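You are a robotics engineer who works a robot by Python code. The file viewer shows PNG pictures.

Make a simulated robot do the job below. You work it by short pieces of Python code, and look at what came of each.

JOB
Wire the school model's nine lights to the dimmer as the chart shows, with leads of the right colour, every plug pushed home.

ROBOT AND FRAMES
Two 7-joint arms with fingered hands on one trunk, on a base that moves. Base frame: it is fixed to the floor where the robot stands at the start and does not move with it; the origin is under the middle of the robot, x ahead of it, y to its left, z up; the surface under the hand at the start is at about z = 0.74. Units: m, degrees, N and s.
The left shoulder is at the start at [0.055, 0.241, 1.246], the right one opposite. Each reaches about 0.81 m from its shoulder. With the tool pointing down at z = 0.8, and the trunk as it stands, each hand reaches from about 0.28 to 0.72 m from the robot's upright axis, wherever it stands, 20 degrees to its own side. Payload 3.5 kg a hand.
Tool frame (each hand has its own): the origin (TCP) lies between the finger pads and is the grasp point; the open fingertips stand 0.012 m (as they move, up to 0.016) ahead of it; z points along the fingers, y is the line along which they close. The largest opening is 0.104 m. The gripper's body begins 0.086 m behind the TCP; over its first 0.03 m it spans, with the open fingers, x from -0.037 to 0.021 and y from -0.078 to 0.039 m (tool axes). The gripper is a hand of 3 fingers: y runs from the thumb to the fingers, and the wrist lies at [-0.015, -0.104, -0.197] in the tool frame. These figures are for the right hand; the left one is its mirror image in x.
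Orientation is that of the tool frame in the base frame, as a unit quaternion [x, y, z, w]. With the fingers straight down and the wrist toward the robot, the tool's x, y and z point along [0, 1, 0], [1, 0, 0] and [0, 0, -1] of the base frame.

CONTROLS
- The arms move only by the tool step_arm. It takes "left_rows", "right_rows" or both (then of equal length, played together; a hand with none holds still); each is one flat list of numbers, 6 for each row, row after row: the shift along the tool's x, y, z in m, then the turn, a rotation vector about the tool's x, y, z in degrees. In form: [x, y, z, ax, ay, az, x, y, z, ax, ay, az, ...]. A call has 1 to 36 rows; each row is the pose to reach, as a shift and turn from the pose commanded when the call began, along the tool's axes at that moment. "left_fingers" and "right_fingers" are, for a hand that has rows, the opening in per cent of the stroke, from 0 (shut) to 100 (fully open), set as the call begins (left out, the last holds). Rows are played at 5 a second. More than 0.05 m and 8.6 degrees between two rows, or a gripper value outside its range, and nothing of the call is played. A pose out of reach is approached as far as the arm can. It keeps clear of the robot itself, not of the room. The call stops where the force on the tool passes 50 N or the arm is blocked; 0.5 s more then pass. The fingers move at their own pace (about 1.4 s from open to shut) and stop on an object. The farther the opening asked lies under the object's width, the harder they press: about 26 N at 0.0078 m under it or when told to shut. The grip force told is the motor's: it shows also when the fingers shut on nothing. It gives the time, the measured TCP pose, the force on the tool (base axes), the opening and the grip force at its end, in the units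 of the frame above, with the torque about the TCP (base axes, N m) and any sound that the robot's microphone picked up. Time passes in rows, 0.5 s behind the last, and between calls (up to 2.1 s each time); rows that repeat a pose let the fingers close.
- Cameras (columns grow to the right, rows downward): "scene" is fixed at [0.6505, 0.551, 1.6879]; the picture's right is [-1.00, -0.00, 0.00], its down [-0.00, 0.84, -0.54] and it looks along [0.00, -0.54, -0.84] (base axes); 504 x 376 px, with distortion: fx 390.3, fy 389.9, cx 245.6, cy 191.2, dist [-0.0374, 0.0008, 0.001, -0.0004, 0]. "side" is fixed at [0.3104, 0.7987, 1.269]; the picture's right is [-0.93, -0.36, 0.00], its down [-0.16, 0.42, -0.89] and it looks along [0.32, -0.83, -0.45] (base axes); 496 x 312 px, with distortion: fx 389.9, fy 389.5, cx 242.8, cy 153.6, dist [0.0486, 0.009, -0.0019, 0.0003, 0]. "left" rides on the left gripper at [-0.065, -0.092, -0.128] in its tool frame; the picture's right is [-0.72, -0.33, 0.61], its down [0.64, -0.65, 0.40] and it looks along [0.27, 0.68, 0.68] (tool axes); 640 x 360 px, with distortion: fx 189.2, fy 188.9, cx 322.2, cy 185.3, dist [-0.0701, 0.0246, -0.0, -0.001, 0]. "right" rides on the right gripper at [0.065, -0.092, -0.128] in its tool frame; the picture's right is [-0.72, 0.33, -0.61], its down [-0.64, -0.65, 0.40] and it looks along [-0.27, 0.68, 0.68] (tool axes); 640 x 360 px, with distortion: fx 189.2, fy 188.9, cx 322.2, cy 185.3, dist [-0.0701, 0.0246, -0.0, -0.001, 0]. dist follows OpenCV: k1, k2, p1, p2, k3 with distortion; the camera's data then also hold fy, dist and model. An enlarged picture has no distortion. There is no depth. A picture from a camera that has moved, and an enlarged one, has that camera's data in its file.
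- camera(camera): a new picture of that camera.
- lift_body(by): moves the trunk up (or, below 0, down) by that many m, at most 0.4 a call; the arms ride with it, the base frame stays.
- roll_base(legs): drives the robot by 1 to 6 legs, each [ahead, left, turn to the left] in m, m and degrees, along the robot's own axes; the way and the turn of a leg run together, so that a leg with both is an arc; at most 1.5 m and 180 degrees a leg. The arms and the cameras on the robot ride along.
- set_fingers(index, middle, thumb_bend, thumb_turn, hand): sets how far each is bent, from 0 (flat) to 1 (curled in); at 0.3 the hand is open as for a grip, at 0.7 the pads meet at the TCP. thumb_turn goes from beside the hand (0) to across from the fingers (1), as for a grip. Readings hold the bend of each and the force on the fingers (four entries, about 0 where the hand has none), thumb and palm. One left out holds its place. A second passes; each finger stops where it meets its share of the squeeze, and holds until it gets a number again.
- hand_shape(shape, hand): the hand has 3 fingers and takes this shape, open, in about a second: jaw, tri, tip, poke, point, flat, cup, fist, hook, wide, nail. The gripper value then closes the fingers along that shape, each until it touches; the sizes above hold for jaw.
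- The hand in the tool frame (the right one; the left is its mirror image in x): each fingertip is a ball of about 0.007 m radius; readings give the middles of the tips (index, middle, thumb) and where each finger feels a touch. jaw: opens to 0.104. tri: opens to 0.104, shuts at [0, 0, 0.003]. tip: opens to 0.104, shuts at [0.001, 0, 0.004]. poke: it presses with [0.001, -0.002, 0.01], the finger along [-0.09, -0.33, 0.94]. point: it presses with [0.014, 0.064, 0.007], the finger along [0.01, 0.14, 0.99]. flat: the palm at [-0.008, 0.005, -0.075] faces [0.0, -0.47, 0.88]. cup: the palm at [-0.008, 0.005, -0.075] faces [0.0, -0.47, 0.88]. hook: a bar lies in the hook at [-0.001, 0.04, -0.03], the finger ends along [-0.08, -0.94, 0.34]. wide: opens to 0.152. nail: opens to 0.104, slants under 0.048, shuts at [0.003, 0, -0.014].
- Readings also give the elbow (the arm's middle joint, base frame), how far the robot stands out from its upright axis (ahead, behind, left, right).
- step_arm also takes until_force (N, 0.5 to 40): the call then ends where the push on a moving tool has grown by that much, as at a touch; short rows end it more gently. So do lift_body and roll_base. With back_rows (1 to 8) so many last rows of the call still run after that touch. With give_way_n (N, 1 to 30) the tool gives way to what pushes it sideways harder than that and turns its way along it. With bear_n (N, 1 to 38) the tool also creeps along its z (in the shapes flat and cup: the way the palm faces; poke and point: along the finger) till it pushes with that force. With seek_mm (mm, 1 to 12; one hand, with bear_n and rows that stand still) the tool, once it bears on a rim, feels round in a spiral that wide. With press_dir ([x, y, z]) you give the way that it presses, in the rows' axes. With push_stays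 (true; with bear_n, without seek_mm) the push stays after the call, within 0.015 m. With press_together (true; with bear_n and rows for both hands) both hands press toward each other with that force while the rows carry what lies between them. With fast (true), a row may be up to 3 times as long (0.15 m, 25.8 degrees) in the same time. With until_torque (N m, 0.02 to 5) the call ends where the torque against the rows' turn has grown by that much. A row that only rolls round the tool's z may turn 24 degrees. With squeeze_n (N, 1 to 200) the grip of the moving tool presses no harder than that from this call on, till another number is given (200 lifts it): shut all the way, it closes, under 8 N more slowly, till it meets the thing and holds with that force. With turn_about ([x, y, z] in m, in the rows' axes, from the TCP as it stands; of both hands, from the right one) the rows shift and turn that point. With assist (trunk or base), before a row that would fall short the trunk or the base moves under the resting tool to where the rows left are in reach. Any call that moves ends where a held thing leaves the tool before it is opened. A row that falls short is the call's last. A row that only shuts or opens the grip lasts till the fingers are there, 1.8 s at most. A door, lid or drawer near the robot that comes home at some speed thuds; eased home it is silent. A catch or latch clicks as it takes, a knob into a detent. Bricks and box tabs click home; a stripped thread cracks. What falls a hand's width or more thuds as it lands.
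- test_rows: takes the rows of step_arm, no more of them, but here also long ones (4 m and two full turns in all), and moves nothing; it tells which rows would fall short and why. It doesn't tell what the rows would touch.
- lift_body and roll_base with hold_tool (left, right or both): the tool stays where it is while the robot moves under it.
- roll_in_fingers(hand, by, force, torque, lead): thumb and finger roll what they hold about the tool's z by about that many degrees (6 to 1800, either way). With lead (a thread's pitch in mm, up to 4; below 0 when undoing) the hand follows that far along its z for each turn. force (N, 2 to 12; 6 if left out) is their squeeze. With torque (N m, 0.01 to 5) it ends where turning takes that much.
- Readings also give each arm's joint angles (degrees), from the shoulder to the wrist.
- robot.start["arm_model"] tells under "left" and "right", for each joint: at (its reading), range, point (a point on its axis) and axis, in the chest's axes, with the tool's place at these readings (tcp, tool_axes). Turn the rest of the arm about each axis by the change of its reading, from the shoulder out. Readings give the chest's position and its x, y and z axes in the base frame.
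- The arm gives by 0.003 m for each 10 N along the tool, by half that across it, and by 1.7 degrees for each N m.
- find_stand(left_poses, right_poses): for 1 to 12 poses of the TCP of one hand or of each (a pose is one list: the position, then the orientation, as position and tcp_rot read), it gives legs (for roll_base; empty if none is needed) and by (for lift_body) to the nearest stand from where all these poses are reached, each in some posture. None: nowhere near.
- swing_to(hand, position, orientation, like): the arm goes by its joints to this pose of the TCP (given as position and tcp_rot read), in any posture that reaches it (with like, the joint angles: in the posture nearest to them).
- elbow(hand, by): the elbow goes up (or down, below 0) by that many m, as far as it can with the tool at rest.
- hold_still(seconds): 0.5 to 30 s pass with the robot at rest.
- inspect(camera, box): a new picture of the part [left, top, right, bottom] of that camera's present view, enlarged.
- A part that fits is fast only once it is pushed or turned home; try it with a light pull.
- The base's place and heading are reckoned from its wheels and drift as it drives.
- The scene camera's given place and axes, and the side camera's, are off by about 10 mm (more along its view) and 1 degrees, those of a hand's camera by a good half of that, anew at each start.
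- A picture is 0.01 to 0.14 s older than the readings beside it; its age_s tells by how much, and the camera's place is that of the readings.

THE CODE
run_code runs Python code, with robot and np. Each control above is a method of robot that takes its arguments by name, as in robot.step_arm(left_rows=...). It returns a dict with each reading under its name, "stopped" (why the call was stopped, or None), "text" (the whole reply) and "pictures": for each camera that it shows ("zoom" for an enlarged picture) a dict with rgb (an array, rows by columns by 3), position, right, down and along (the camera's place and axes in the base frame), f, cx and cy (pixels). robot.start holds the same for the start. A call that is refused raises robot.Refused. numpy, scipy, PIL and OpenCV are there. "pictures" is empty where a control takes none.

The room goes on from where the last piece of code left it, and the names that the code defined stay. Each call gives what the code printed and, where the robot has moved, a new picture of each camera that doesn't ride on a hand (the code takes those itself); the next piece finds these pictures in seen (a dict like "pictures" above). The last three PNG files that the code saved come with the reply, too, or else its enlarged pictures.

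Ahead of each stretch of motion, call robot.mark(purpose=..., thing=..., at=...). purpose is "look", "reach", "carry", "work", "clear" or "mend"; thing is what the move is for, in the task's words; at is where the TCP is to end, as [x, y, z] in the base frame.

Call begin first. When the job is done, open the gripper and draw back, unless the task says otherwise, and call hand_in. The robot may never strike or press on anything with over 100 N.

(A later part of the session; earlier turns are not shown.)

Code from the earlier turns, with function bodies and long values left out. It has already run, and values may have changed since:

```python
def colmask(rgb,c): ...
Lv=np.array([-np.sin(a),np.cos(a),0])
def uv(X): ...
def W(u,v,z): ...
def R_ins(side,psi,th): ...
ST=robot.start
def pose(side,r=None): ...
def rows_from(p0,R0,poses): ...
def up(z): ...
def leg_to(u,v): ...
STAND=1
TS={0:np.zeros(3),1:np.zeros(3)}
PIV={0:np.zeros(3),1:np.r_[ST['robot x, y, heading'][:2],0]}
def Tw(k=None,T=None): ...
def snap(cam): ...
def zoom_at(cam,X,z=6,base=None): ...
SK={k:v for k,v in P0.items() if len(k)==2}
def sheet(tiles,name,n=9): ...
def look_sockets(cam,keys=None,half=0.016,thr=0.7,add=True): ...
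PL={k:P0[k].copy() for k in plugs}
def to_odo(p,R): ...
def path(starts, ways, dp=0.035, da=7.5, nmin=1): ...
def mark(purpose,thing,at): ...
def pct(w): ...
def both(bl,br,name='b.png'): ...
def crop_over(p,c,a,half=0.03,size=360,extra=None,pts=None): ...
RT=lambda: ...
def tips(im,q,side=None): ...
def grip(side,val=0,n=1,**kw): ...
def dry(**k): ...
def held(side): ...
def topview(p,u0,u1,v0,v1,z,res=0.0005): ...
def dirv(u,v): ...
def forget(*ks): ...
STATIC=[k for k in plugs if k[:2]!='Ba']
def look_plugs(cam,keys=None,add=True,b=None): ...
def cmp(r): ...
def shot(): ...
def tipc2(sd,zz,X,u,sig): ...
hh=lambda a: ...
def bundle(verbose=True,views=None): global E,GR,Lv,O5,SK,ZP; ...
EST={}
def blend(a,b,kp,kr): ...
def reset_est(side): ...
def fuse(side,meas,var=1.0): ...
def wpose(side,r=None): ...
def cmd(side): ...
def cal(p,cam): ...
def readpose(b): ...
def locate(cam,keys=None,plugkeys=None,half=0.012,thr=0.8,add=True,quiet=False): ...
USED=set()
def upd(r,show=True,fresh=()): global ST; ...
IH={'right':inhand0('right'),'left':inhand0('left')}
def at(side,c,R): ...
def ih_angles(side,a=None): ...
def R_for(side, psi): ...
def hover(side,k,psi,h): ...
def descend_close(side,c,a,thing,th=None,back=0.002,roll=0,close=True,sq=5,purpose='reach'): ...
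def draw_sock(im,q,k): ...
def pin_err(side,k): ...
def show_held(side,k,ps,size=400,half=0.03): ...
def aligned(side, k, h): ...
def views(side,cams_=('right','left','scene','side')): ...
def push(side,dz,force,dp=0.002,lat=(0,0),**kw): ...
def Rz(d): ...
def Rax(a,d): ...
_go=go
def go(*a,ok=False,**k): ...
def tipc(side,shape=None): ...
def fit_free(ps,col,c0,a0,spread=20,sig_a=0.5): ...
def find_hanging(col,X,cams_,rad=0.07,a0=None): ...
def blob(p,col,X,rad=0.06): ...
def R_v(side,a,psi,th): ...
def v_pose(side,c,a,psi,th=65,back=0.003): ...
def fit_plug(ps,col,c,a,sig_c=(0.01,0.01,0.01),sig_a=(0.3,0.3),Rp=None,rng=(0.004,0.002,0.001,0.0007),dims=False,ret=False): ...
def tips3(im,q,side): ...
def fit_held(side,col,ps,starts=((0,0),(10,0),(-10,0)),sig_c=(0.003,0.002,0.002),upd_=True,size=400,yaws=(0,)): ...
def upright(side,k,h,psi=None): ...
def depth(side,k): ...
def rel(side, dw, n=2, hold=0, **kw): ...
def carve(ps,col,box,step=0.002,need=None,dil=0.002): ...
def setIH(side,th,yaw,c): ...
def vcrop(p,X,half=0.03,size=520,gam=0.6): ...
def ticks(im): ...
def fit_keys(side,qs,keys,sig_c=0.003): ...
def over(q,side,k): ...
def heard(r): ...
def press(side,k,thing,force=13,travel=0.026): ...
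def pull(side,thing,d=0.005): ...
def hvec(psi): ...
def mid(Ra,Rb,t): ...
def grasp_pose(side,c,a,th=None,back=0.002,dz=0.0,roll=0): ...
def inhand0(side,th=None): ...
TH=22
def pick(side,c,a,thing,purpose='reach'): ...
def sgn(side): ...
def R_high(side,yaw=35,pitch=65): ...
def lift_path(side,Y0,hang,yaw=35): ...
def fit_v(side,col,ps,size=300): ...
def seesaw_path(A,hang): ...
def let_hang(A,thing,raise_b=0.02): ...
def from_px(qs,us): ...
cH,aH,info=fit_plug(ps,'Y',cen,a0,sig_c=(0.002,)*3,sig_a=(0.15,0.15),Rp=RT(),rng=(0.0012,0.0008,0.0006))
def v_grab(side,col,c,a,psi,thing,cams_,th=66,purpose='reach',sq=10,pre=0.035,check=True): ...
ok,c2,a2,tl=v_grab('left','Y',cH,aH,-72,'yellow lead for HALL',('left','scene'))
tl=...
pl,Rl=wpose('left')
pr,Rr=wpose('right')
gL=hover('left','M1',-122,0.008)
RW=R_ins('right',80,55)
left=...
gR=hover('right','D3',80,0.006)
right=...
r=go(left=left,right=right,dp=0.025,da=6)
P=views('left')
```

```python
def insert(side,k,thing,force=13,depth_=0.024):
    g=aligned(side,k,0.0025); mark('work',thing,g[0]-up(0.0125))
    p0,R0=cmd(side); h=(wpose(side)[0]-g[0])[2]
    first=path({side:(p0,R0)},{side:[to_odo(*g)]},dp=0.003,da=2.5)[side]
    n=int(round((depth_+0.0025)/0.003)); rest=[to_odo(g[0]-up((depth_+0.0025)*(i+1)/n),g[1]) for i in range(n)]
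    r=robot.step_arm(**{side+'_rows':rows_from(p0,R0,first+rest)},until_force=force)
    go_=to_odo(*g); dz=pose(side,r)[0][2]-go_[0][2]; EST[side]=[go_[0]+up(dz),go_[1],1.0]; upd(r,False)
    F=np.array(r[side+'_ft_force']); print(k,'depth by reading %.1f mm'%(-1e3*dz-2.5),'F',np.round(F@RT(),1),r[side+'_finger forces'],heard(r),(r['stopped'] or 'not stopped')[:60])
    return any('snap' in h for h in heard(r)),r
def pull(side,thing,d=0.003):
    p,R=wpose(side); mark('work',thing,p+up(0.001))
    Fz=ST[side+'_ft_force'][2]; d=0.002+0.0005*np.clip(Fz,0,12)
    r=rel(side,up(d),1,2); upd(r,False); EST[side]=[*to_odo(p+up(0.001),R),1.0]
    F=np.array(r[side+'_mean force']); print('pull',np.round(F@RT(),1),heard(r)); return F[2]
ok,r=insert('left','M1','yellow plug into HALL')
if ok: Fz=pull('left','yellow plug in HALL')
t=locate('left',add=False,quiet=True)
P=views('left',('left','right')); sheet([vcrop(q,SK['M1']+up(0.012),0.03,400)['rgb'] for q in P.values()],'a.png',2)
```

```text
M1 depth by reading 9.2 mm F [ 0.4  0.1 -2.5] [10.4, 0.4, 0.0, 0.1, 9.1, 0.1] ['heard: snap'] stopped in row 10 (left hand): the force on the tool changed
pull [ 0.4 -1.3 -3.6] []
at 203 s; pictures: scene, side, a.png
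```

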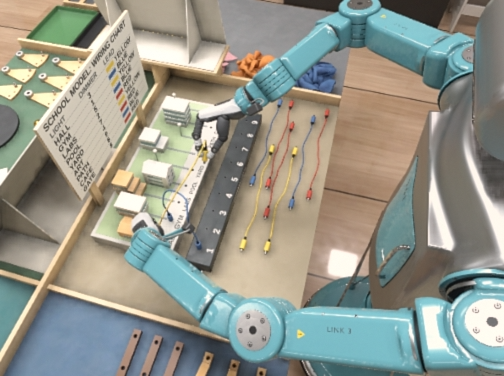

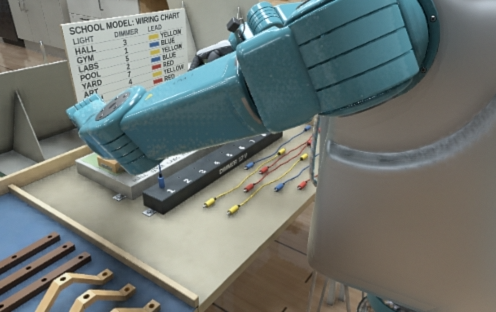

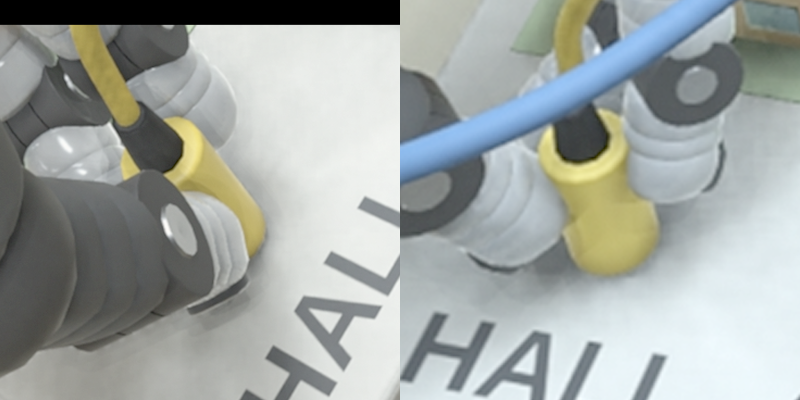

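```python
import inspect as _insp, types
import dis,sys
print(sys.version, go.__code__.co_filename)
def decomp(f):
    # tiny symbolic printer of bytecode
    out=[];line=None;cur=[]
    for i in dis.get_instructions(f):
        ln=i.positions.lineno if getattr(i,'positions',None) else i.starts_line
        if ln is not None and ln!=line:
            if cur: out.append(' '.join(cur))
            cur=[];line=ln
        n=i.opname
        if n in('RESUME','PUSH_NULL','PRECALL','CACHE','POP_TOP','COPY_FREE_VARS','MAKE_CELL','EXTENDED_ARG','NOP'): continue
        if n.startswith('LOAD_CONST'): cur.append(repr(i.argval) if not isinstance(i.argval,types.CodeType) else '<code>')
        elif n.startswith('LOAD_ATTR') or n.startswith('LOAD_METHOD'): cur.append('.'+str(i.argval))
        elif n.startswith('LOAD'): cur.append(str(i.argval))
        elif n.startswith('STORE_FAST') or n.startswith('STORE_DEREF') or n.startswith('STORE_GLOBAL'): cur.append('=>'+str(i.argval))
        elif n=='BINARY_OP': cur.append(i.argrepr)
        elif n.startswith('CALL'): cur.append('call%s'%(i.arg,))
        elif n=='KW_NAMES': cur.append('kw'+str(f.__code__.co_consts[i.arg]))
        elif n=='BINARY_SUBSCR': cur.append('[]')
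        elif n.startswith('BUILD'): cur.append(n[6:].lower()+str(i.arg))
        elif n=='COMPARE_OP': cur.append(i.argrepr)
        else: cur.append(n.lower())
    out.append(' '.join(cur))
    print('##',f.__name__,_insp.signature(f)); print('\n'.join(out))
for f in [pick,lift_path,seesaw_path,let_hang,v_grab,insert,pull,hover,R_ins,R_high,grip,rel,fit_v,aligned,pin_err,v_pose,R_v,find_hanging]: decomp(f)
```

```text
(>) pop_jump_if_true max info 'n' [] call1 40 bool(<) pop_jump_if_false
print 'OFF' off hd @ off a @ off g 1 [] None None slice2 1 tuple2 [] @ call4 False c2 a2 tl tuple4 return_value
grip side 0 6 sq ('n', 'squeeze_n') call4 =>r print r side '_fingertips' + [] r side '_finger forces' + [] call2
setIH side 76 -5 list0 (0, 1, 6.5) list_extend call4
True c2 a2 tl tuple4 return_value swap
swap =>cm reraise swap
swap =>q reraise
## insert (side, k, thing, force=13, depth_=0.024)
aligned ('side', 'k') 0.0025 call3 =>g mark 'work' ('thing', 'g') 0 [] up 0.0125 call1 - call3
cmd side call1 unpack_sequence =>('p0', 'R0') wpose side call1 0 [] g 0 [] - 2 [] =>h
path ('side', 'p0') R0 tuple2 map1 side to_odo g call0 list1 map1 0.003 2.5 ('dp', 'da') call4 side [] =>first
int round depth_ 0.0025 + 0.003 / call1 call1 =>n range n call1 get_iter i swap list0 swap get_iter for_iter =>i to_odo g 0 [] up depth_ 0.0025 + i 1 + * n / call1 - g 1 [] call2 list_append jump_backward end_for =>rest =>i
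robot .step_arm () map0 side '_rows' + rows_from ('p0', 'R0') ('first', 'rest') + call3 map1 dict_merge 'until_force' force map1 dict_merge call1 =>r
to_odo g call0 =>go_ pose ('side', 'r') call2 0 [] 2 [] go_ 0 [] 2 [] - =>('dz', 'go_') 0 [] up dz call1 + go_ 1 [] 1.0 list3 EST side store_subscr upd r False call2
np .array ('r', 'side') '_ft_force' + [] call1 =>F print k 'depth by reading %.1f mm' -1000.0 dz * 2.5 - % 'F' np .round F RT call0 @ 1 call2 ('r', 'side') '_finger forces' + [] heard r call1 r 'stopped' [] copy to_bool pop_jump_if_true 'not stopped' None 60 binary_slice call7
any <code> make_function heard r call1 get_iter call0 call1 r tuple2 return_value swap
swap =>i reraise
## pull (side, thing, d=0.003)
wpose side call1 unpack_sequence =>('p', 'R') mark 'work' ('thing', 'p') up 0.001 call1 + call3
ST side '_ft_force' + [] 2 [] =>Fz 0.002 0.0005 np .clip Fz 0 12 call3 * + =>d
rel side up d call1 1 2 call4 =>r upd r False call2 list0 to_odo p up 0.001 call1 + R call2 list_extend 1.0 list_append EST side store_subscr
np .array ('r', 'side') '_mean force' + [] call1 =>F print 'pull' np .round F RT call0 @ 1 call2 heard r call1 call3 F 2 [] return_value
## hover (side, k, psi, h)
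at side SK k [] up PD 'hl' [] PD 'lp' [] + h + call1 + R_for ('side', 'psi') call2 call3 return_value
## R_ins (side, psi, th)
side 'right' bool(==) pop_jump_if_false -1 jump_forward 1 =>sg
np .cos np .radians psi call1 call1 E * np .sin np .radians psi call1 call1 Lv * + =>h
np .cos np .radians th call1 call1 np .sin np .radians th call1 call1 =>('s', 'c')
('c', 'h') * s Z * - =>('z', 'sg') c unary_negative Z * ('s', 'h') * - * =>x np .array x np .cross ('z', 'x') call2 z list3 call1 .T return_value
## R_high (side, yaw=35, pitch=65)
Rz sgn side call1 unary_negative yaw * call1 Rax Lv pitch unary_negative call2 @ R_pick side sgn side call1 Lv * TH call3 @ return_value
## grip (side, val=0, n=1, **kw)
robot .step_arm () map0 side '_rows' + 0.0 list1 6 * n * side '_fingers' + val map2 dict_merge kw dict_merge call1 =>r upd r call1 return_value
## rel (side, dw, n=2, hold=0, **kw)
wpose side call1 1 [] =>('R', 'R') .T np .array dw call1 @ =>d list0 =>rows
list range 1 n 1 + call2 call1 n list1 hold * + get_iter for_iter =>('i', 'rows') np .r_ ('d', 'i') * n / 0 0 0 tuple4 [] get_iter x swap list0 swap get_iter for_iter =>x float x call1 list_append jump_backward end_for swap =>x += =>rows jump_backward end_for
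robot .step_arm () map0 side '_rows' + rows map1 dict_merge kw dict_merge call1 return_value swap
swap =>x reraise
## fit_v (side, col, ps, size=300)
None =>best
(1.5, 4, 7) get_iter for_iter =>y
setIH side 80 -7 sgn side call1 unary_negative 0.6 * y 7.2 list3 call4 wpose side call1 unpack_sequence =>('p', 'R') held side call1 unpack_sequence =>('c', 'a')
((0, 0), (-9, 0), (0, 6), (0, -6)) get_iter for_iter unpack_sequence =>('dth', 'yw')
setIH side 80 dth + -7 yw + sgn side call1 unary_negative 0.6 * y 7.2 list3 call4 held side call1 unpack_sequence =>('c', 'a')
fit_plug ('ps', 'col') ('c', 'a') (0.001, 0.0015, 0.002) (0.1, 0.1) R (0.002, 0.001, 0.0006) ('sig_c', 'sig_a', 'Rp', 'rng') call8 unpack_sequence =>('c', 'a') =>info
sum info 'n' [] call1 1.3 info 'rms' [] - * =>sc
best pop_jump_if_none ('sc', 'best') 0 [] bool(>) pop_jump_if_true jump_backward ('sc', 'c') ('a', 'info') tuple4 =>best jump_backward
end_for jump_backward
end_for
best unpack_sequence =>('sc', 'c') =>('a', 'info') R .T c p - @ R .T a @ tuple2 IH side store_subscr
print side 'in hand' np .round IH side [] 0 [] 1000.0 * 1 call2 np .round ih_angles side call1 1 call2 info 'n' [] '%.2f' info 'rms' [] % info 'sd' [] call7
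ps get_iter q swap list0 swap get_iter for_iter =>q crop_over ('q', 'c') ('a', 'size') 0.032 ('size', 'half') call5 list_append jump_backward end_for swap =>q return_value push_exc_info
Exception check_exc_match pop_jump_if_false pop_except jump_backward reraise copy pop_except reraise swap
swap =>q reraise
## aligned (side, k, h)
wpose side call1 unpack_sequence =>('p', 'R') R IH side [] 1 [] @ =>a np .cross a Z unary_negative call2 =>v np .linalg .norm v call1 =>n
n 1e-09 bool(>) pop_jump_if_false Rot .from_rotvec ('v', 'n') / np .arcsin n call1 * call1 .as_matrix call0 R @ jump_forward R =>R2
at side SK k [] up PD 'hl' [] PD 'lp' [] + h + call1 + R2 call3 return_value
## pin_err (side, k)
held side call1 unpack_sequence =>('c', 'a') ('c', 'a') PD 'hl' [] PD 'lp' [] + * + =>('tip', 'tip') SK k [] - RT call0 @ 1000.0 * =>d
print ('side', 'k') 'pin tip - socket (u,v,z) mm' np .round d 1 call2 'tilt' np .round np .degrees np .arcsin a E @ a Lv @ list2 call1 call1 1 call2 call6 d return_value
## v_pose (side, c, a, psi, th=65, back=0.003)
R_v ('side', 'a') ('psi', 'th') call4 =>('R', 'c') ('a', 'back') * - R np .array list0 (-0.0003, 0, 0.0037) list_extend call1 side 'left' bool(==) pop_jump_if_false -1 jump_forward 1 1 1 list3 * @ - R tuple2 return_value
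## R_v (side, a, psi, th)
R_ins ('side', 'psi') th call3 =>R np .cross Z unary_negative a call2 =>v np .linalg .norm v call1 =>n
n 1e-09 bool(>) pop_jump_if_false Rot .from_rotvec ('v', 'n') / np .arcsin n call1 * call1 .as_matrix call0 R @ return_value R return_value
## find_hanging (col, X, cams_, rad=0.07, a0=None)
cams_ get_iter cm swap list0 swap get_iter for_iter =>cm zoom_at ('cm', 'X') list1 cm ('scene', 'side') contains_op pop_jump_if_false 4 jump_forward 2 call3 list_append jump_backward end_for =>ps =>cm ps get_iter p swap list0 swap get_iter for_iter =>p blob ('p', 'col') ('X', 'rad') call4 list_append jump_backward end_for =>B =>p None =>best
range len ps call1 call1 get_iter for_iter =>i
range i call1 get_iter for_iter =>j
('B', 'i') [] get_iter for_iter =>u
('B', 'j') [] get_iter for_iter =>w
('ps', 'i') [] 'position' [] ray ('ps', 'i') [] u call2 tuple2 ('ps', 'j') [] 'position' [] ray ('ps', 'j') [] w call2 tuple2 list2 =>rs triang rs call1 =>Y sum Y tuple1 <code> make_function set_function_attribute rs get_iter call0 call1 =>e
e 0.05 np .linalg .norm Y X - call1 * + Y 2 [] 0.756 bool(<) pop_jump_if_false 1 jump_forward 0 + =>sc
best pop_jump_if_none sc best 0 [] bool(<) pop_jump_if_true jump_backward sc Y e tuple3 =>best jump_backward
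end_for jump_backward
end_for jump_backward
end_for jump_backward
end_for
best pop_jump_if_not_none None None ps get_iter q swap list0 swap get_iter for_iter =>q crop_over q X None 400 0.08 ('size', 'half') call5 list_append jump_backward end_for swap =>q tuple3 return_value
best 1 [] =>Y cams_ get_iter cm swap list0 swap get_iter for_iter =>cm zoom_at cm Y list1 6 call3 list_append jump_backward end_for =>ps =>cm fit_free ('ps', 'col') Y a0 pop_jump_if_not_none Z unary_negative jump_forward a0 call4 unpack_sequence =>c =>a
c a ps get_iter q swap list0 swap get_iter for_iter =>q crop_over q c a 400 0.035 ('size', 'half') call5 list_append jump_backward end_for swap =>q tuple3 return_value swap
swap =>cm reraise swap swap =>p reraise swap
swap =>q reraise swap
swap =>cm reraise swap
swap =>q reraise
at 203 s; pictures: none, as the robot has not moved
```

```python
for f in [pick,lift_path,seesaw_path,let_hang,v_grab,R_for,_go]: decomp(f)
```

```text
y' ('thing', 'p') up 0.016 call1 + call3
go () map0 ('side', 'p') up 0.016 call1 + R tuple2 list1 map1 dict_merge 0.008 False ('dp', 'show') const_key_map2 dict_merge call1 =>r
print 'lifted' ('r', 'side') '_width' + [] ('r', 'side') '_finger forces' + [] r .get side '_touch' + call1 call4
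r return_value
## lift_path (side, Y0, hang, yaw=35)
sgn side call1 =>s wpose side call1 unpack_sequence =>('p', 'R') uv held side call1 0 [] call1 =>c0 R_high ('side', 'yaw') call2 =>Ru np .array 0.063 np .sin np .radians yaw call1 call1 * s 0.063 * np .cos np .radians yaw call1 call1 * list2 call1 =>off
np .r_ np .array hang None 2 binary_slice call1 off + hang 2 [] 0.294 + tuple2 [] =>end np .r_ np .array Y0 None 2 binary_slice call1 off 0.8 * + 0.2 end None 2 binary_slice Y0 None 2 binary_slice - off - * + 1.05 tuple2 [] =>over
np .r_ c0 None 2 binary_slice 0.17 over None 2 binary_slice c0 None 2 binary_slice - * + 0.86 tuple2 [] =>w1 np .r_ c0 None 2 binary_slice 0.62 over None 2 binary_slice c0 None 2 binary_slice - * + 0.985 tuple2 [] =>w2
at side W w1 call0 mid ('R', 'Ru') 0.2 call3 call3 at side W w2 call0 mid ('R', 'Ru') 0.65 call3 call3 at side W over call0 mid ('R', 'Ru') 0.95 call3 call3 at side W end call0 Ru call3 list4 return_value
## seesaw_path (A, hang)
A 'left' bool(==) pop_jump_if_false 'right' jump_forward 'left' =>B sgn A call1 =>s
wpose A call1 unpack_sequence =>('pa', 'Ra') wpose B call1 unpack_sequence =>('pb', 'Rb') uv held A call1 0 [] call1 uv held B call1 0 [] call1 =>('cb', 'ca')
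Rz s 15 * call1 Rax Lv -62 call2 @ R_pick ('B', 's') unary_negative Lv * 0 call3 @ =>RbH R_ins ('A', 's') unary_negative 70 * 52 call3 =>RaL
np .array hang 0 [] 0.055 + hang 1 [] s 0.05 * - hang 2 [] 0.26 + list3 call1 =>eb np .array hang 0 [] hang 1 [] s 0.012 * + hang 2 [] 0.02 + list3 call1 =>ea
list0 =>wa list0 =>wb
((0.25, 0.17), (0.55, 0.215), (0.8, 0.16), (1, None)) get_iter for_iter unpack_sequence =>t =>sep
ca t ('ea', 'ca') - * + =>a cb t ('eb', 'cb') - * + =>b
sep to_bool pop_jump_if_false a 1 [] b 1 [] + 2 / =>m m s sep * 2 / + a 1 store_subscr m s sep * 2 / - b 1 store_subscr
wa .append at A W a call0 mid ('Ra', 'RaL') t call3 call3 call1 wb .append at B W b call0 mid ('Rb', 'RbH') t call3 call3 call1
print '  d %.3f' np .linalg .norm a b - call1 % '' ('end',) call2 jump_backward
end_for
print call0 ('A', 'wa') ('B', 'wb') map2 return_value
## let_hang (A, thing, raise_b=0.02)
A 'left' bool(==) pop_jump_if_false 'right' jump_forward 'left' =>B sgn A call1 =>s wpose A call1 unpack_sequence =>('pa', 'Ra') wpose B call1 unpack_sequence =>('pb', 'Rb')
pa hvec s unary_negative 70 * call1 0.05 * - up 0.0 call1 + R_ins ('A', 's') unary_negative 70 * 66 call3 tuple2 =>tgt mark 'clear' ('thing', 'tgt') 0 [] call3
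go () map0 ('A', 'pa') Ra tuple2 tgt list2 ('B', 'pb') Rb tuple2 pb up raise_b call1 + Rb tuple2 list2 A 0 [] 'f' + pct 0.04 call1 map3 dict_merge 0.018 5 False ('dp', 'da', 'show') const_key_map3 dict_merge call1 =>r
upd robot .hand_shape 'tri' A ('shape', 'hand') call2 call1 =>('r', 'r') return_value
## v_grab (side, col, c, a, psi, thing, cams_, th=66, purpose='reach', sq=10, pre=0.035, check=True)
v_pose side ('c', 'a') ('psi', 'th') call5 =>g np .cross g 1 [] None None slice2 1 tuple2 [] a call2 =>('hd', 'hd') np .sign hd hvec psi call1 @ call1 *= =>hd
mark ('purpose', 'thing') g 0 [] call3
go () 0.02 False ST side '_width' + [] 0.06 bool(>) pop_jump_if_false 5 jump_forward 1 ('dp', 'show', 'nmin') const_key_map3 side g 0 [] ('hd', 'pre') * - g 1 [] tuple2 g list2 side 0 [] 'f' + pct 0.03 call1 map2 dict_merge call1 =>r
locate side True ('quiet',) call2 =>t
cams_ get_iter cm swap list0 swap get_iter for_iter =>cm zoom_at cm c list1 cm side bool(!=) pop_jump_if_false 6 jump_forward 5 call3 list_append jump_backward end_for =>ps =>cm
fit_plug ps ('col', 'c') a (0.002, 0.002, 0.002) (0.1, 0.1) RT call0 (0.003, 0.0015, 0.001, 0.0006) ('sig_c', 'sig_a', 'Rp', 'rng') call8 unpack_sequence =>c2 =>a2 =>info
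wpose side call1 unpack_sequence =>p =>R R .T c2 p - @ =>ct print 'in tool' np .round ct 1000.0 * 1 call2 np .round ih_angles side R .T a2 @ call2 1 call2 info 'n' [] '%.2f' info 'rms' [] % 'w' r side '_width' + [] call7
ps get_iter q swap list0 swap get_iter for_iter =>q crop_over q c2 a2 300 0.04 side tuple1 <code> make_function set_function_attribute ('size', 'half', 'extra') call6 list_append jump_backward end_for =>tl =>q
c2 c - g 0 [] p - + =>off
check to_bool pop_jump_if_false abs off hd @ call1 0.0035 bool(>) pop_jump_if_true abs off a @ call1 0.003 bool(>) pop_jump_if_true abs off g 1 [] None None slice2 1 tuple2 [] @ call1 0.006 bool(>) pop_jump_if_true max info 'n' [] call1 40 bool(<) pop_jump_if_false
print 'OFF' off hd @ off a @ off g 1 [] None None slice2 1 tuple2 [] @ call4 False c2 a2 tl tuple4 return_value
grip side 0 6 sq ('n', 'squeeze_n') call4 =>r print r side '_fingertips' + [] r side '_finger forces' + [] call2
setIH side 76 -5 list0 (0, 1, 6.5) list_extend call4
True c2 a2 tl tuple4 return_value swap
swap =>cm reraise swap
swap =>q reraise
## R_for (side, psi)
ih_angles side call1 unpack_sequence =>('th', '_') R_ins ('side', 'psi') th call3 =>('R', 'R') IH side [] 1 [] @ =>a
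np .cross a Z unary_negative call2 =>v np .linalg .norm v call1 1e-09 bool(>) pop_jump_if_false Rot .from_rotvec v np .linalg .norm v call1 / np .arcsin np .linalg .norm v call1 call1 * call1 .as_matrix call0 R @ return_value R return_value
## go (left=None, right=None, lf=None, rf=None, dp=0.035, da=7.5, nmin=1, test=True, dry=False, show=True, hold=0, **kw)
'left' left tuple2 'right' right tuple2 tuple2 get_iter s w x swap map0 swap get_iter for_iter unpack_sequence =>('s', 'w') w pop_jump_if_not_none jump_backward ('s', 'w') get_iter x swap list0 swap get_iter for_iter =>x to_odo x call0 list_append jump_backward end_for swap =>x map_add jump_backward end_for =>ways =>w =>s =>x
ways get_iter s swap map0 swap get_iter for_iter =>('s', 's') cmd s call1 map_add jump_backward end_for =>starts =>s path starts ('ways', 'dp') ('da', 'nmin') call5 =>D
D get_iter for_iter =>s D s copy copy [] D s [] -1 [] list1 hold * += swap swap store_subscr jump_backward end_for
D get_iter s swap map0 swap get_iter for_iter =>('s', 's') '_rows' + rows_from list0 starts s [] list_extend D s [] list_append call6 call0 map_add jump_backward end_for =>args =>s
len next iter D .values call0 call1 call1 call1 =>n
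n 36 bool(<=) pop_jump_if_true None n call0 raise_varargs
test to_bool pop_jump_if_true dry to_bool pop_jump_if_false
robot .test_rows () map0 args dict_merge call1 'text' [] =>t ' | ' .join <code> make_function t .split '\n' call1 get_iter call0 call1 =>t
dry to_bool pop_jump_if_false print n 'rows:' t call3 return_const
'fall short' t contains_op pop_jump_if_false RuntimeError t call1 raise_varargs
lf pop_jump_if_none float lf call1 args 'left_fingers' store_subscr
rf pop_jump_if_none float rf call1 args 'right_fingers' store_subscr
robot .step_arm () map0 args dict_merge kw dict_merge call1 =>r
D get_iter for_iter =>s
np .linalg .norm D s [] -1 [] 0 [] starts s [] 0 [] - call1 0.2 Rot .from_matrix starts s [] 1 [] .T D s [] -1 [] 1 [] @ call1 .magnitude call0 * + =>dist
r 'stopped' [] pop_jump_if_not_none 'bear_n' kw contains_op pop_jump_if_false list0 D s [] -1 [] list_extend EST s [] 2 [] min 0.6 dist 0.15 / 2 ** call2 + list_append EST s store_subscr jump_backward
D s [] -1 [] 0 [] starts s [] 0 [] - =>d np .linalg .norm d call1 =>L
0.0001 L swap copy bool(<) pop_jump_if_false 0.04 bool(<) pop_jump_if_false jump_forward jump_forward dist L 0.005 + bool(<) pop_jump_if_false
d L /= =>d starts s [] 0 [] d pose s r call2 0 [] starts s [] 0 [] - d @ * + D s [] -1 [] 1 [] EST s [] 2 [] 0.05 + list3 EST s store_subscr jump_backward
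list0 pose s r call2 list_extend 1.0 list_append EST s store_subscr jump_backward
end_for
upd r show list D call1 ('fresh',) call3 return_value swap
swap =>x reraise swap swap =>x =>w =>s reraise swap
swap =>s reraise swap
swap =>s reraise
at 203 s; pictures: none, as the robot has not moved
```

```python
P={c:snap(c) for c in ('scene','side','left','right')}
from PIL import Image
im=Image.new('RGB',(1280,760))
im.paste(Image.fromarray(P['left']['rgb']),(0,0)); im.paste(Image.fromarray(P['right']['rgb']),(640,0))
im.paste(Image.fromarray(P['scene']['rgb']),(0,370)); im.paste(Image.fromarray(P['side']['rgb']),(640,370))
im.save('a.png')
for s in('left','right'):
    p,R=wpose(s); print(s,uv(p),np.round(R.T@RT(),2).tolist(), IH[s], ih_angles(s))
print(USED,STATIC,STAND,TH)
```

```text
left [0.0979 0.2283 0.8024] [[0.51, 0.81, -0.27], [0.85, -0.53, 0.02], [-0.13, -0.24, -0.96]] (array([-0.0015,  0.0018,  0.0097]), array([ 0.2714, -0.0174,  0.9623])) (np.float64(74.25005495508553), np.float64(-0.9956184261239608))
right [0.0148 0.0772 0.9761] [[0.15, 0.8, 0.58], [0.98, -0.18, 0.0], [0.11, 0.57, -0.82]] (array([-0.0009,  0.0005,  0.0062]), array([-0.2845, -0.0684,  0.9562])) (np.float64(73.43091149245856), np.float64(-3.9246513528000584))
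{'M2', 'D1'} ['YbL', 'YbR', 'YcL', 'YcR', 'RaL', 'RaR', 'RbL', 'RbR', 'BbL', 'BbR', 'BcL', 'BcR', 'RcL', 'RcR'] 1 22
at 203 s; pictures: a.png
```

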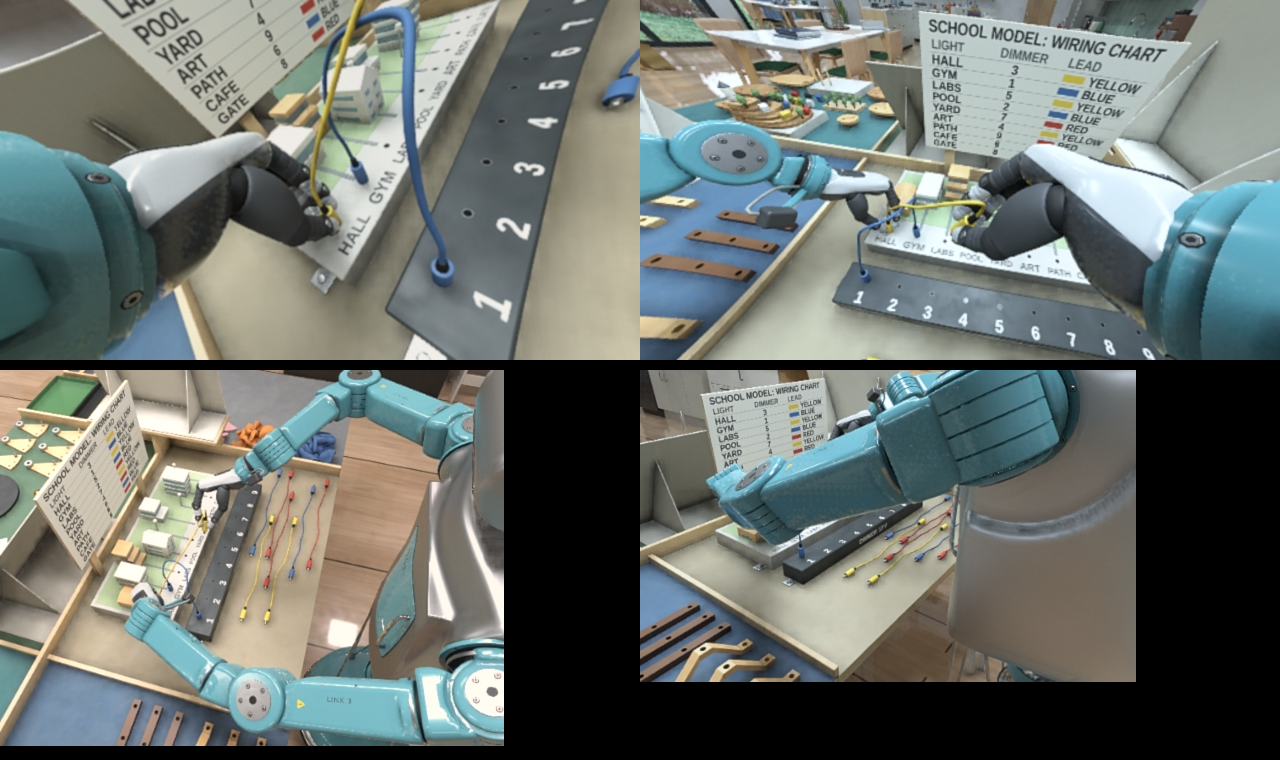

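```python
USED.add('M1')
pl,Rl=wpose('left')
gY=grasp_pose('left',PL['YcL'],Lv)
print(uv(gY[0]),np.round(gY[1].T@RT(),2))
def campj(side,p,R,X):
    pos=p+R@np.array([-0.065 if side=='left' else 0.065,-0.092,-0.128])
    ax={'left':([-0.72,-0.33,0.61],[0.64,-0.65,0.40],[0.27,0.68,0.68]),'right':([-0.72,0.33,-0.61],[-0.64,-0.65,0.40],[-0.27,0.68,0.68])}[side]
    d=np.array([(R@np.array(a))@(X-pos) for a in ax]); return np.round([322+189*d[0]/d[2],185+189*d[1]/d[2],np.linalg.norm(X-pos)*1000]), uv(pos)
wait=(gY[0]+up(0.09),gY[1])
print(campj('left',*wait,SK['D3']+up(0.02)))
wl=[(pl+hvec(70)*0.018+up(0.035),Rl),(W(0.07,0.29,0.90),mid(Rl,gY[1],0.2)),(W(-0.04,0.27,0.92),mid(Rl,gY[1],0.6)),wait]
hr=hover('right','D3',80,0.008)
pr,Rr=wpose('right')
wr=[(pr,Rr),(pr*0.8+hr[0]*0.2,mid(Rr,hr[1],0.3)),(hr[0]+up(0.06),mid(Rr,hr[1],0.85)),hr]
dry(left=wl,right=wr)
print(uv(hr[0]))
```

```text
[-0.1602  0.1674  0.7343] [[ 0.    0.93  0.37]
 [ 1.   -0.    0.  ]
 [ 0.    0.37 -0.93]]
(array([317., 106., 284.]), array([-0.2522,  0.0592,  0.9187]))
[-0.001   0.1111  0.8165]
at 203 s; pictures: scene, side
```

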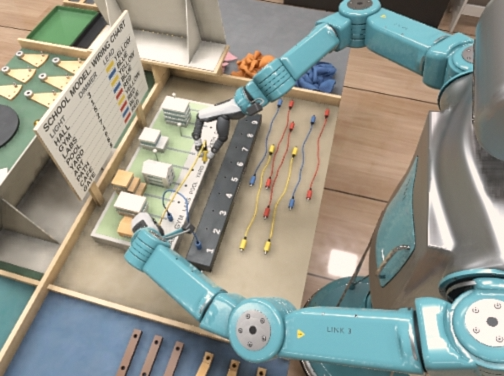

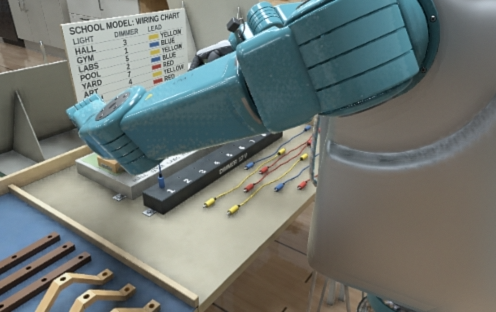

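```python
decomp(dry); decomp(pick); 
print(dry(left=wl,right=wr))
go(left=wl,right=wr,dry=True)
```

```text
## dry (**k)
0 None import_name =>io 0 None import_name =>contextlib
io .StringIO call0 =>f
contextlib .redirect_stdout f call1 before_with go () 'dry' True map1 k dict_merge call1 None None None call2
f .getvalue call0 .strip call0 .replace 'with assist the robot looks for a place from which the rows are in reach' '' call2 return_value
push_exc_info with_except_start to_bool pop_jump_if_true reraise pop_except jump_backward_no_interrupt copy pop_except reraise
## pick (side, c, a, thing, purpose='reach')
descend_close ('side', 'c') ('a', 'thing') 5.5 purpose ('sq', 'purpose') call6 =>r
wpose side call1 unpack_sequence =>('p', 'R') mark 'carry' ('thing', 'p') up 0.016 call1 + call3
go () map0 ('side', 'p') up 0.016 call1 + R tuple2 list1 map1 dict_merge 0.008 False ('dp', 'show') const_key_map2 dict_merge call1 =>r
print 'lifted' ('r', 'side') '_width' + [] ('r', 'side') '_finger forces' + [] r .get side '_touch' + call1 call4
r return_value
13 rows: every row is in reach
13 rows: every row is in reach
at 203 s; pictures: scene, side
```

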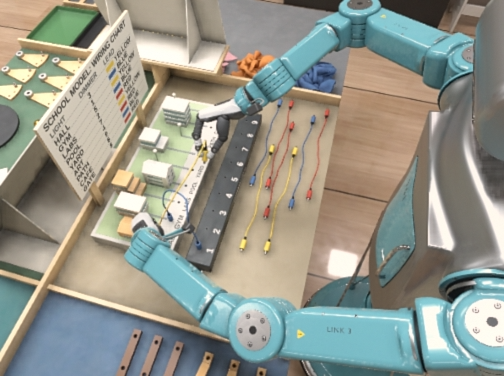

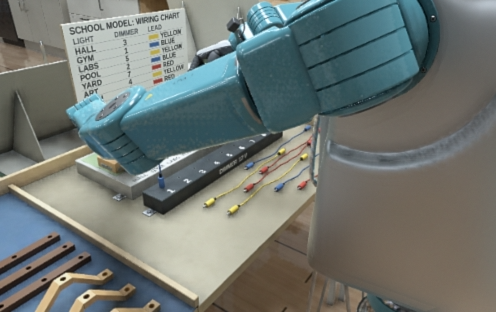

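```python
wait=(gY[0]+up(0.09)+0.1*Lv,gY[1])
wl=[(pl+hvec(70)*0.018+up(0.035),Rl),(W(0.07,0.29,0.90),mid(Rl,gY[1],0.2)),(W(-0.04,0.30,0.91),mid(Rl,gY[1],0.6)),wait]
print(dry(left=wl,right=wr))
mark('clear','yellow lead HALL plug',wl[0][0])
grip('left',pct(0.026),n=2)
mark('carry','yellow lead to dimmer socket 3',hr[0])
r=go(left=wl,right=wr,dp=0.025,da=6)
locate('right'); locate('left')
P=views('right')
tl=fit_held('right','yellow' if False else 'Y',[P['left'],P['right']],starts=((0,0),(5,0),(-5,0)),yaws=(0,-5),sig_c=(0.002,0.001,0.001)) if False else None
decomp(colmask); decomp(show_held); decomp(views); decomp(fit_held)
```

```text
12 rows: every row is in reach
t=205.2
 left pinch uvz=[0.0934 0.2255 0.8006] F=[-9.   1.2  3.1] w=0.0250 g=0.0
 right pinch uvz=[0.0152 0.0792 0.9732] F=[ 0.2  0.1 -0.5] w=0.0048 g=9.8
  >> left_touch: [-, [0.0132, 0.0409, -0.0106], -]
  >> right_touch: [[0.0047, 0.0055, 0.0029], [-0.0055, 0.0046, 0.0044], [-0.0006, -0.0044, 0.0035]]
t=208.9
 left pinch uvz=[-0.1545  0.2689  0.8251] F=[-0.3 -1.2  0.3] w=0.0256 g=0.1
 right pinch uvz=[-0.0009  0.1118  0.8129] F=[ 0.4  0.2 -1.2] w=0.0048 g=9.8
  >> right_touch: [[0.0045, 0.0049, 0.0028], [-0.0066, 0.0044, 0.0038], [-0.0006, -0.0048, 0.0029]]
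right located by D2 D5 D6 | res 0.30 tcp shift [0.4 1.  0.2] turn [ 0.05 -0.02  0.03]
left located by D2 | res 0.05 tcp shift [-0.2 -1.  -0.5] turn [-0.01  0.02 -0.03]
## colmask (rgb, c)
cv2 .cvtColor cv2 .GaussianBlur rgb .astype np .uint8 call1 (3, 3) 0 call3 cv2 .COLOR_RGB2LAB call2 .astype float call1 =>('lab', 'lab') (Ellipsis, 1) [] 128 - =>('a', 'lab') (Ellipsis, 2) [] 128 - =>b
c 'Y' bool(==) pop_jump_if_false b 32 > a 14 < & .astype np .uint8 call1 return_value
c 'R' bool(==) pop_jump_if_false a 22 > b 0 > & .astype np .uint8 call1 return_value
c 'B' bool(==) pop_jump_if_false b -12 < .astype np .uint8 call1 return_value return_const
## show_held (side, k, ps, size=400, half=0.03)
held side call1 unpack_sequence =>c =>a list0 =>out
ps get_iter for_iter =>q
c a 0.008 * + =>cc
a c k tuple3 <code> make_function set_function_attribute =>ex
out .append crop_over ('q', 'cc') None ('size', 'half') ex ('size', 'half', 'extra') call6 call1 jump_backward
end_for
out return_value
## views (side, cams_=('right', 'left', 'scene', 'side'))
held side call1 unpack_sequence =>('c', 'a') cams_ get_iter cm swap map0 swap get_iter for_iter =>('cm', 'cm') zoom_at ('cm', 'c') a 0.008 * + list1 6 call3 map_add jump_backward end_for swap =>cm return_value swap swap =>cm reraise
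## fit_held (side, col, ps, starts=((0, 0), (10, 0), (-10, 0)), sig_c=(0.003, 0.002, 0.002), upd_=True, size=400, yaws=(0,))
wpose side call1 unpack_sequence =>('p', 'R') held side call1 unpack_sequence =>('c0', 'a0') ('p', 'R') tipc side call1 @ + =>pin None =>('best', 'side') 'right' bool(==) pop_jump_if_false -1 jump_forward 1 =>sg
starts get_iter for_iter unpack_sequence =>dth =>ds
yaws get_iter for_iter =>yw
Rot .from_rotvec R None None slice2 1 tuple2 [] np .radians sg unary_negative dth * call1 * np .cross ('a0', 'R') None None slice2 1 tuple2 [] call2 np .radians yw call1 * + call1 .as_matrix call0 =>Q Q a0 @ =>a pin Q ('c0', 'pin') - @ + a ds * + =>c
ortho np .array a R None None slice2 1 tuple2 [] np .cross a R None None slice2 1 tuple2 [] call2 list3 call1 .T call1 =>Rp
fit_plug ('ps', 'col') c a sig_c (0.3, 0.3) Rp (0.003, 0.0015, 0.001, 0.0006) ('sig_c', 'sig_a', 'Rp', 'rng') call8 unpack_sequence =>c =>a =>info
sum info 'n' [] call1 1.3 info 'rms' [] - * =>sc
best pop_jump_if_none sc best 0 [] bool(>) pop_jump_if_true jump_backward sc c a info tuple4 =>best jump_backward
end_for jump_backward
end_for
best unpack_sequence =>sc =>c =>a =>info R .T c p - @ R .T a @ =>at_ =>ct
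print side 'in hand c' np .round ct 1000.0 * 1 call2 'theta,yaw' np .round ih_angles side at_ call2 1 call2 'pinch from front %.1f' 1000.0 PD 'hl' [] c pin - a @ + * % info 'n' [] '%.2f' info 'rms' [] % info 'sd' [] '| tilt u,v' np .round np .degrees np .arcsin a E @ a Lv @ list2 call1 call1 1 call2 call11
upd_ to_bool pop_jump_if_false ct at_ tuple2 IH side store_subscr
ps get_iter q swap list0 swap get_iter for_iter =>q crop_over q c a size 0.032 ('size', 'half') call5 list_append jump_backward end_for swap =>q return_value push_exc_info
Exception check_exc_match pop_jump_if_false =>e print e call1 pop_except None =>e delete_fast jump_backward None =>e delete_fast reraise reraise copy pop_except reraise swap
swap =>q reraise
at 209 s; pictures: scene, side, 1143_zoom.png, 1145_zoom.png, 1147_zoom.png
```

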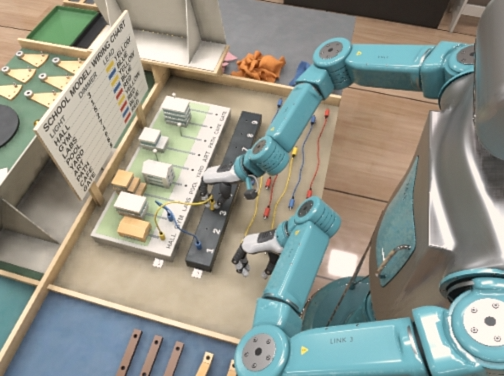

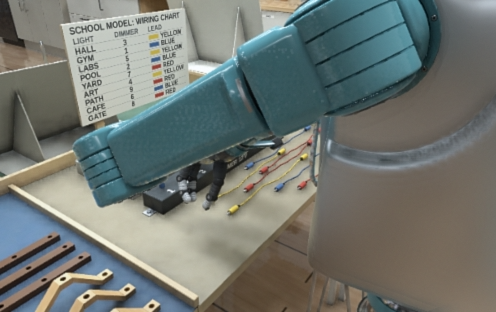

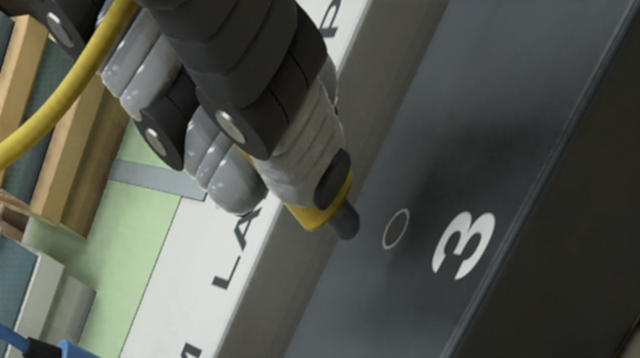

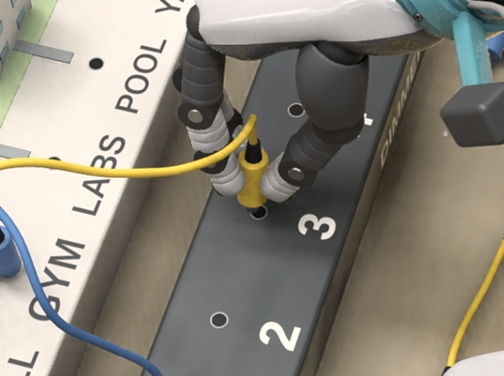

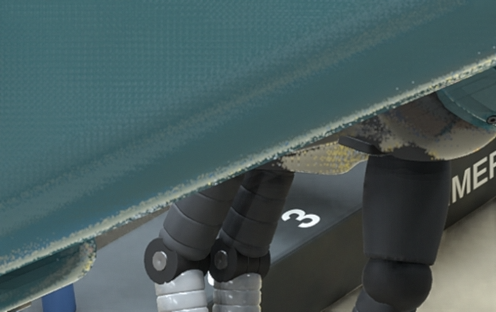

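```python
tl=fit_held('right','Y',[P['left'],P['right'],P['scene']],starts=((0,0),(5,0),(-5,0)),yaws=(0,-5),sig_c=(0.002,0.001,0.001))
pin_err('right','D3')
sheet(show_held('right','D3',[P['left'],P['right'],P['scene']]),'a.png',3)
```

```text
right in hand c [-1.1  0.7  7.1] theta,yaw [83.1 -3.1] pinch from front 16.5 [22, 45, 50] 0.64 [0.18 0.16 0.11 0.72 0.67] | tilt u,v [2.6 9.6]
right D3 pin tip - socket (u,v,z) mm [1.4 4.5 7.4] tilt [2.6 9.6]
at 209 s; pictures: a.png
```

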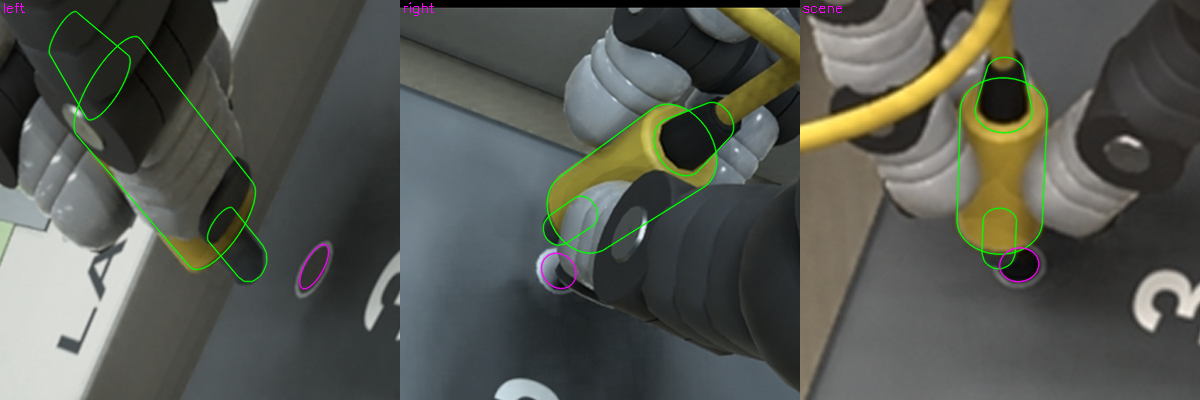

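```python
ok,r=insert('right','D3','yellow lead into dimmer socket 3')
print(ok)
if ok: pull('right','yellow lead in dimmer socket 3')
P=views('right',('right','left','scene'))
sheet(show_held('right','D3',[P['left'],P['right'],P['scene']]),'a.png',3)
```

```text
D3 depth by reading 11.8 mm F [-1.8 -1.8  3. ] [7.5, 8.6, 0.0, 0.0, 10.2, 0.0] ['heard: snap'] stopped in row 13 (right hand): the force on the tool change
True
pull [ 1.7 -1.1 -3.1] []
at 213 s; pictures: scene, side, a.png
```

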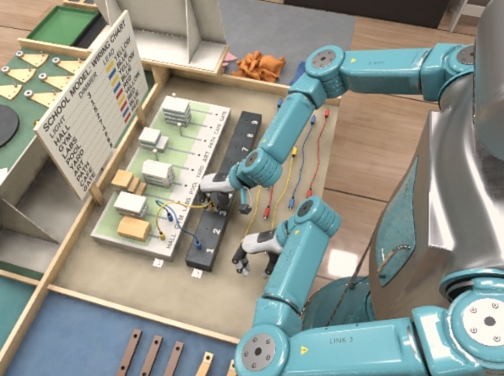

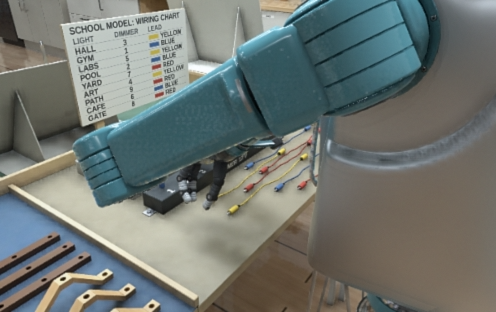

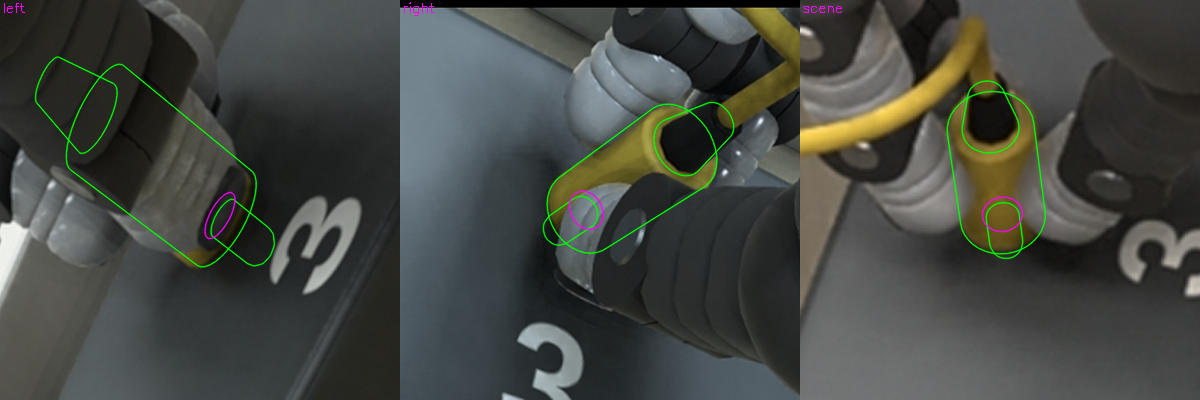

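```python
USED.add('D3')
pr,Rr=wpose('right')
waitR=(W(-0.165,-0.11,0.83),R_ins('right',80,66))
wr=[(pr-hvec(80)*0.03+up(0.018),mid(Rr,waitR[1],0.3)),(W(-0.03,0.03,0.85),mid(Rr,waitR[1],0.7)),waitR]
print(dry(right=wr))
mark('clear','yellow lead in dimmer socket 3',waitR[0])
grip('right',pct(0.03),n=2)
go(right=wr,dp=0.03)
decomp(leg_to); decomp(reset_est); decomp(look_sockets); decomp(Tw); print(TS,PIV)
```

```text
9 rows: every row is in reach
t=215.1
 left pinch uvz=[-0.1546  0.2679  0.8246] F=[-0.1  0.2  0.1] w=0.0256 g=0.1
 right pinch uvz=[-0.0007  0.1127  0.7952] F=[ 0.1 -0.6 -0.1] w=0.0298 g=0.0
t=217.5
 left pinch uvz=[-0.1546  0.2679  0.8246] F=[0.3 0.2 1. ] w=0.0256 g=0.1
 right pinch uvz=[-0.1658 -0.1096  0.8283] F=[-0.1  0.2 -1. ] w=0.0298 g=0.1
## leg_to (u, v)
ST 'robot x, y, heading' [] unpack_sequence =>('bx', 'by') =>bh W ('u', 'v') 0 call3 =>tgt np .arctan2 E 1 [] E 0 [] call2 np .radians bh call1 - =>dth
Rot .from_euler 'z' np .radians bh call1 unary_negative dth 2 / - call2 .as_matrix call0 ('tgt', 'bx') by 0 list3 - @ np .sinc dth 2 / np .pi / call1 / =>d
float d 0 [] call1 float d 1 [] call1 float np .degrees dth call1 call1 list3 return_value
## reset_est (side)
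list0 pose side call1 list_extend 1.0 list_append EST side store_subscr return_const
## look_sockets (cam, keys=None, half=0.016, thr=0.7, add=True)
snap cam call1 =>('b', 'b') 'rgb' [] .shape None 2 binary_slice unpack_sequence =>('H', 'Wd') list keys copy to_bool pop_jump_if_true SK call1 =>keys list0 =>zs list0 =>tiles map0 =>obs map0 =>found
keys get_iter for_iter =>k
pjraw b SK k [] call2 0 [] =>u
8 u 0 [] swap copy bool(<) pop_jump_if_false Wd 8 - bool(<) pop_jump_if_false jump_forward jump_forward 8 u 1 [] swap copy bool(<) pop_jump_if_false H 8 - bool(<) pop_jump_if_true jump_forward jump_backward
None =>z
zs get_iter for_iter =>q
pj q E E unary_negative Lv Lv unary_negative tuple4 get_iter d swap list0 swap get_iter for_iter =>d SK k [] 0.75 half * d * + list_append jump_backward end_for swap =>d call2 =>w
w 0 > .all call0 to_bool pop_jump_if_true jump_backward w None None slice2 0 tuple2 [] q 'rgb' [] .shape 1 [] < .all call0 to_bool pop_jump_if_true jump_backward w None None slice2 1 tuple2 [] q 'rgb' [] .shape 0 [] < .all call0 to_bool pop_jump_if_true jump_backward q =>z jump_backward
end_for
z pop_jump_if_not_none zoom_at cam SK k [] 6 b call4 =>('z', 'zs') .append z call1
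find_socket ('z', 'k') half call3 unpack_sequence =>Y =>sc =>im tiles .append cv2 .resize im (161, 161) call2 call1
sc thr bool(>) pop_jump_if_true jump_backward
pj z Y call2 0 [] =>u np .array u 0 [] z 'cx' [] - z 'f' [] / u 1 [] z 'cy' [] - z 'f' [] / list2 call1 ('obs', 'k') store_subscr Y ('found', 'k') store_subscr jump_backward
end_for
dict ('cam', 'b') 'npos' [] b 'nR' [] STAND ('obs', 'b') 'f' [] 6 * ('cam', 'npos', 'nR', 'stand', 'obs', 'f') call6 =>V
add to_bool pop_jump_if_false obs to_bool pop_jump_if_false VIEWS .append V call1
print cam ' ' .join <code> make_function found .items call0 get_iter call0 call1 call2
('tiles', 'b') tuple2 return_value swap
swap =>d reraise
## Tw (k=None, T=None)
k pop_jump_if_not_none STAND jump_forward k =>('k', 'T') pop_jump_if_not_none TS k [] jump_forward T =>T
Rot .from_euler 'z' T 2 [] call2 .as_matrix call0 =>('R', 'R') PIV k [] R PIV k [] @ - T 0 [] T 1 [] 0 list3 + tuple2 return_value
{0: array([0., 0., 0.]), 1: array([ 0.005 ,  0.0021, -0.002 ])} {0: array([0., 0., 0.]), 1: array([0.2228, 0.2153, 0.    ])}
at 218 s; pictures: scene, side
```

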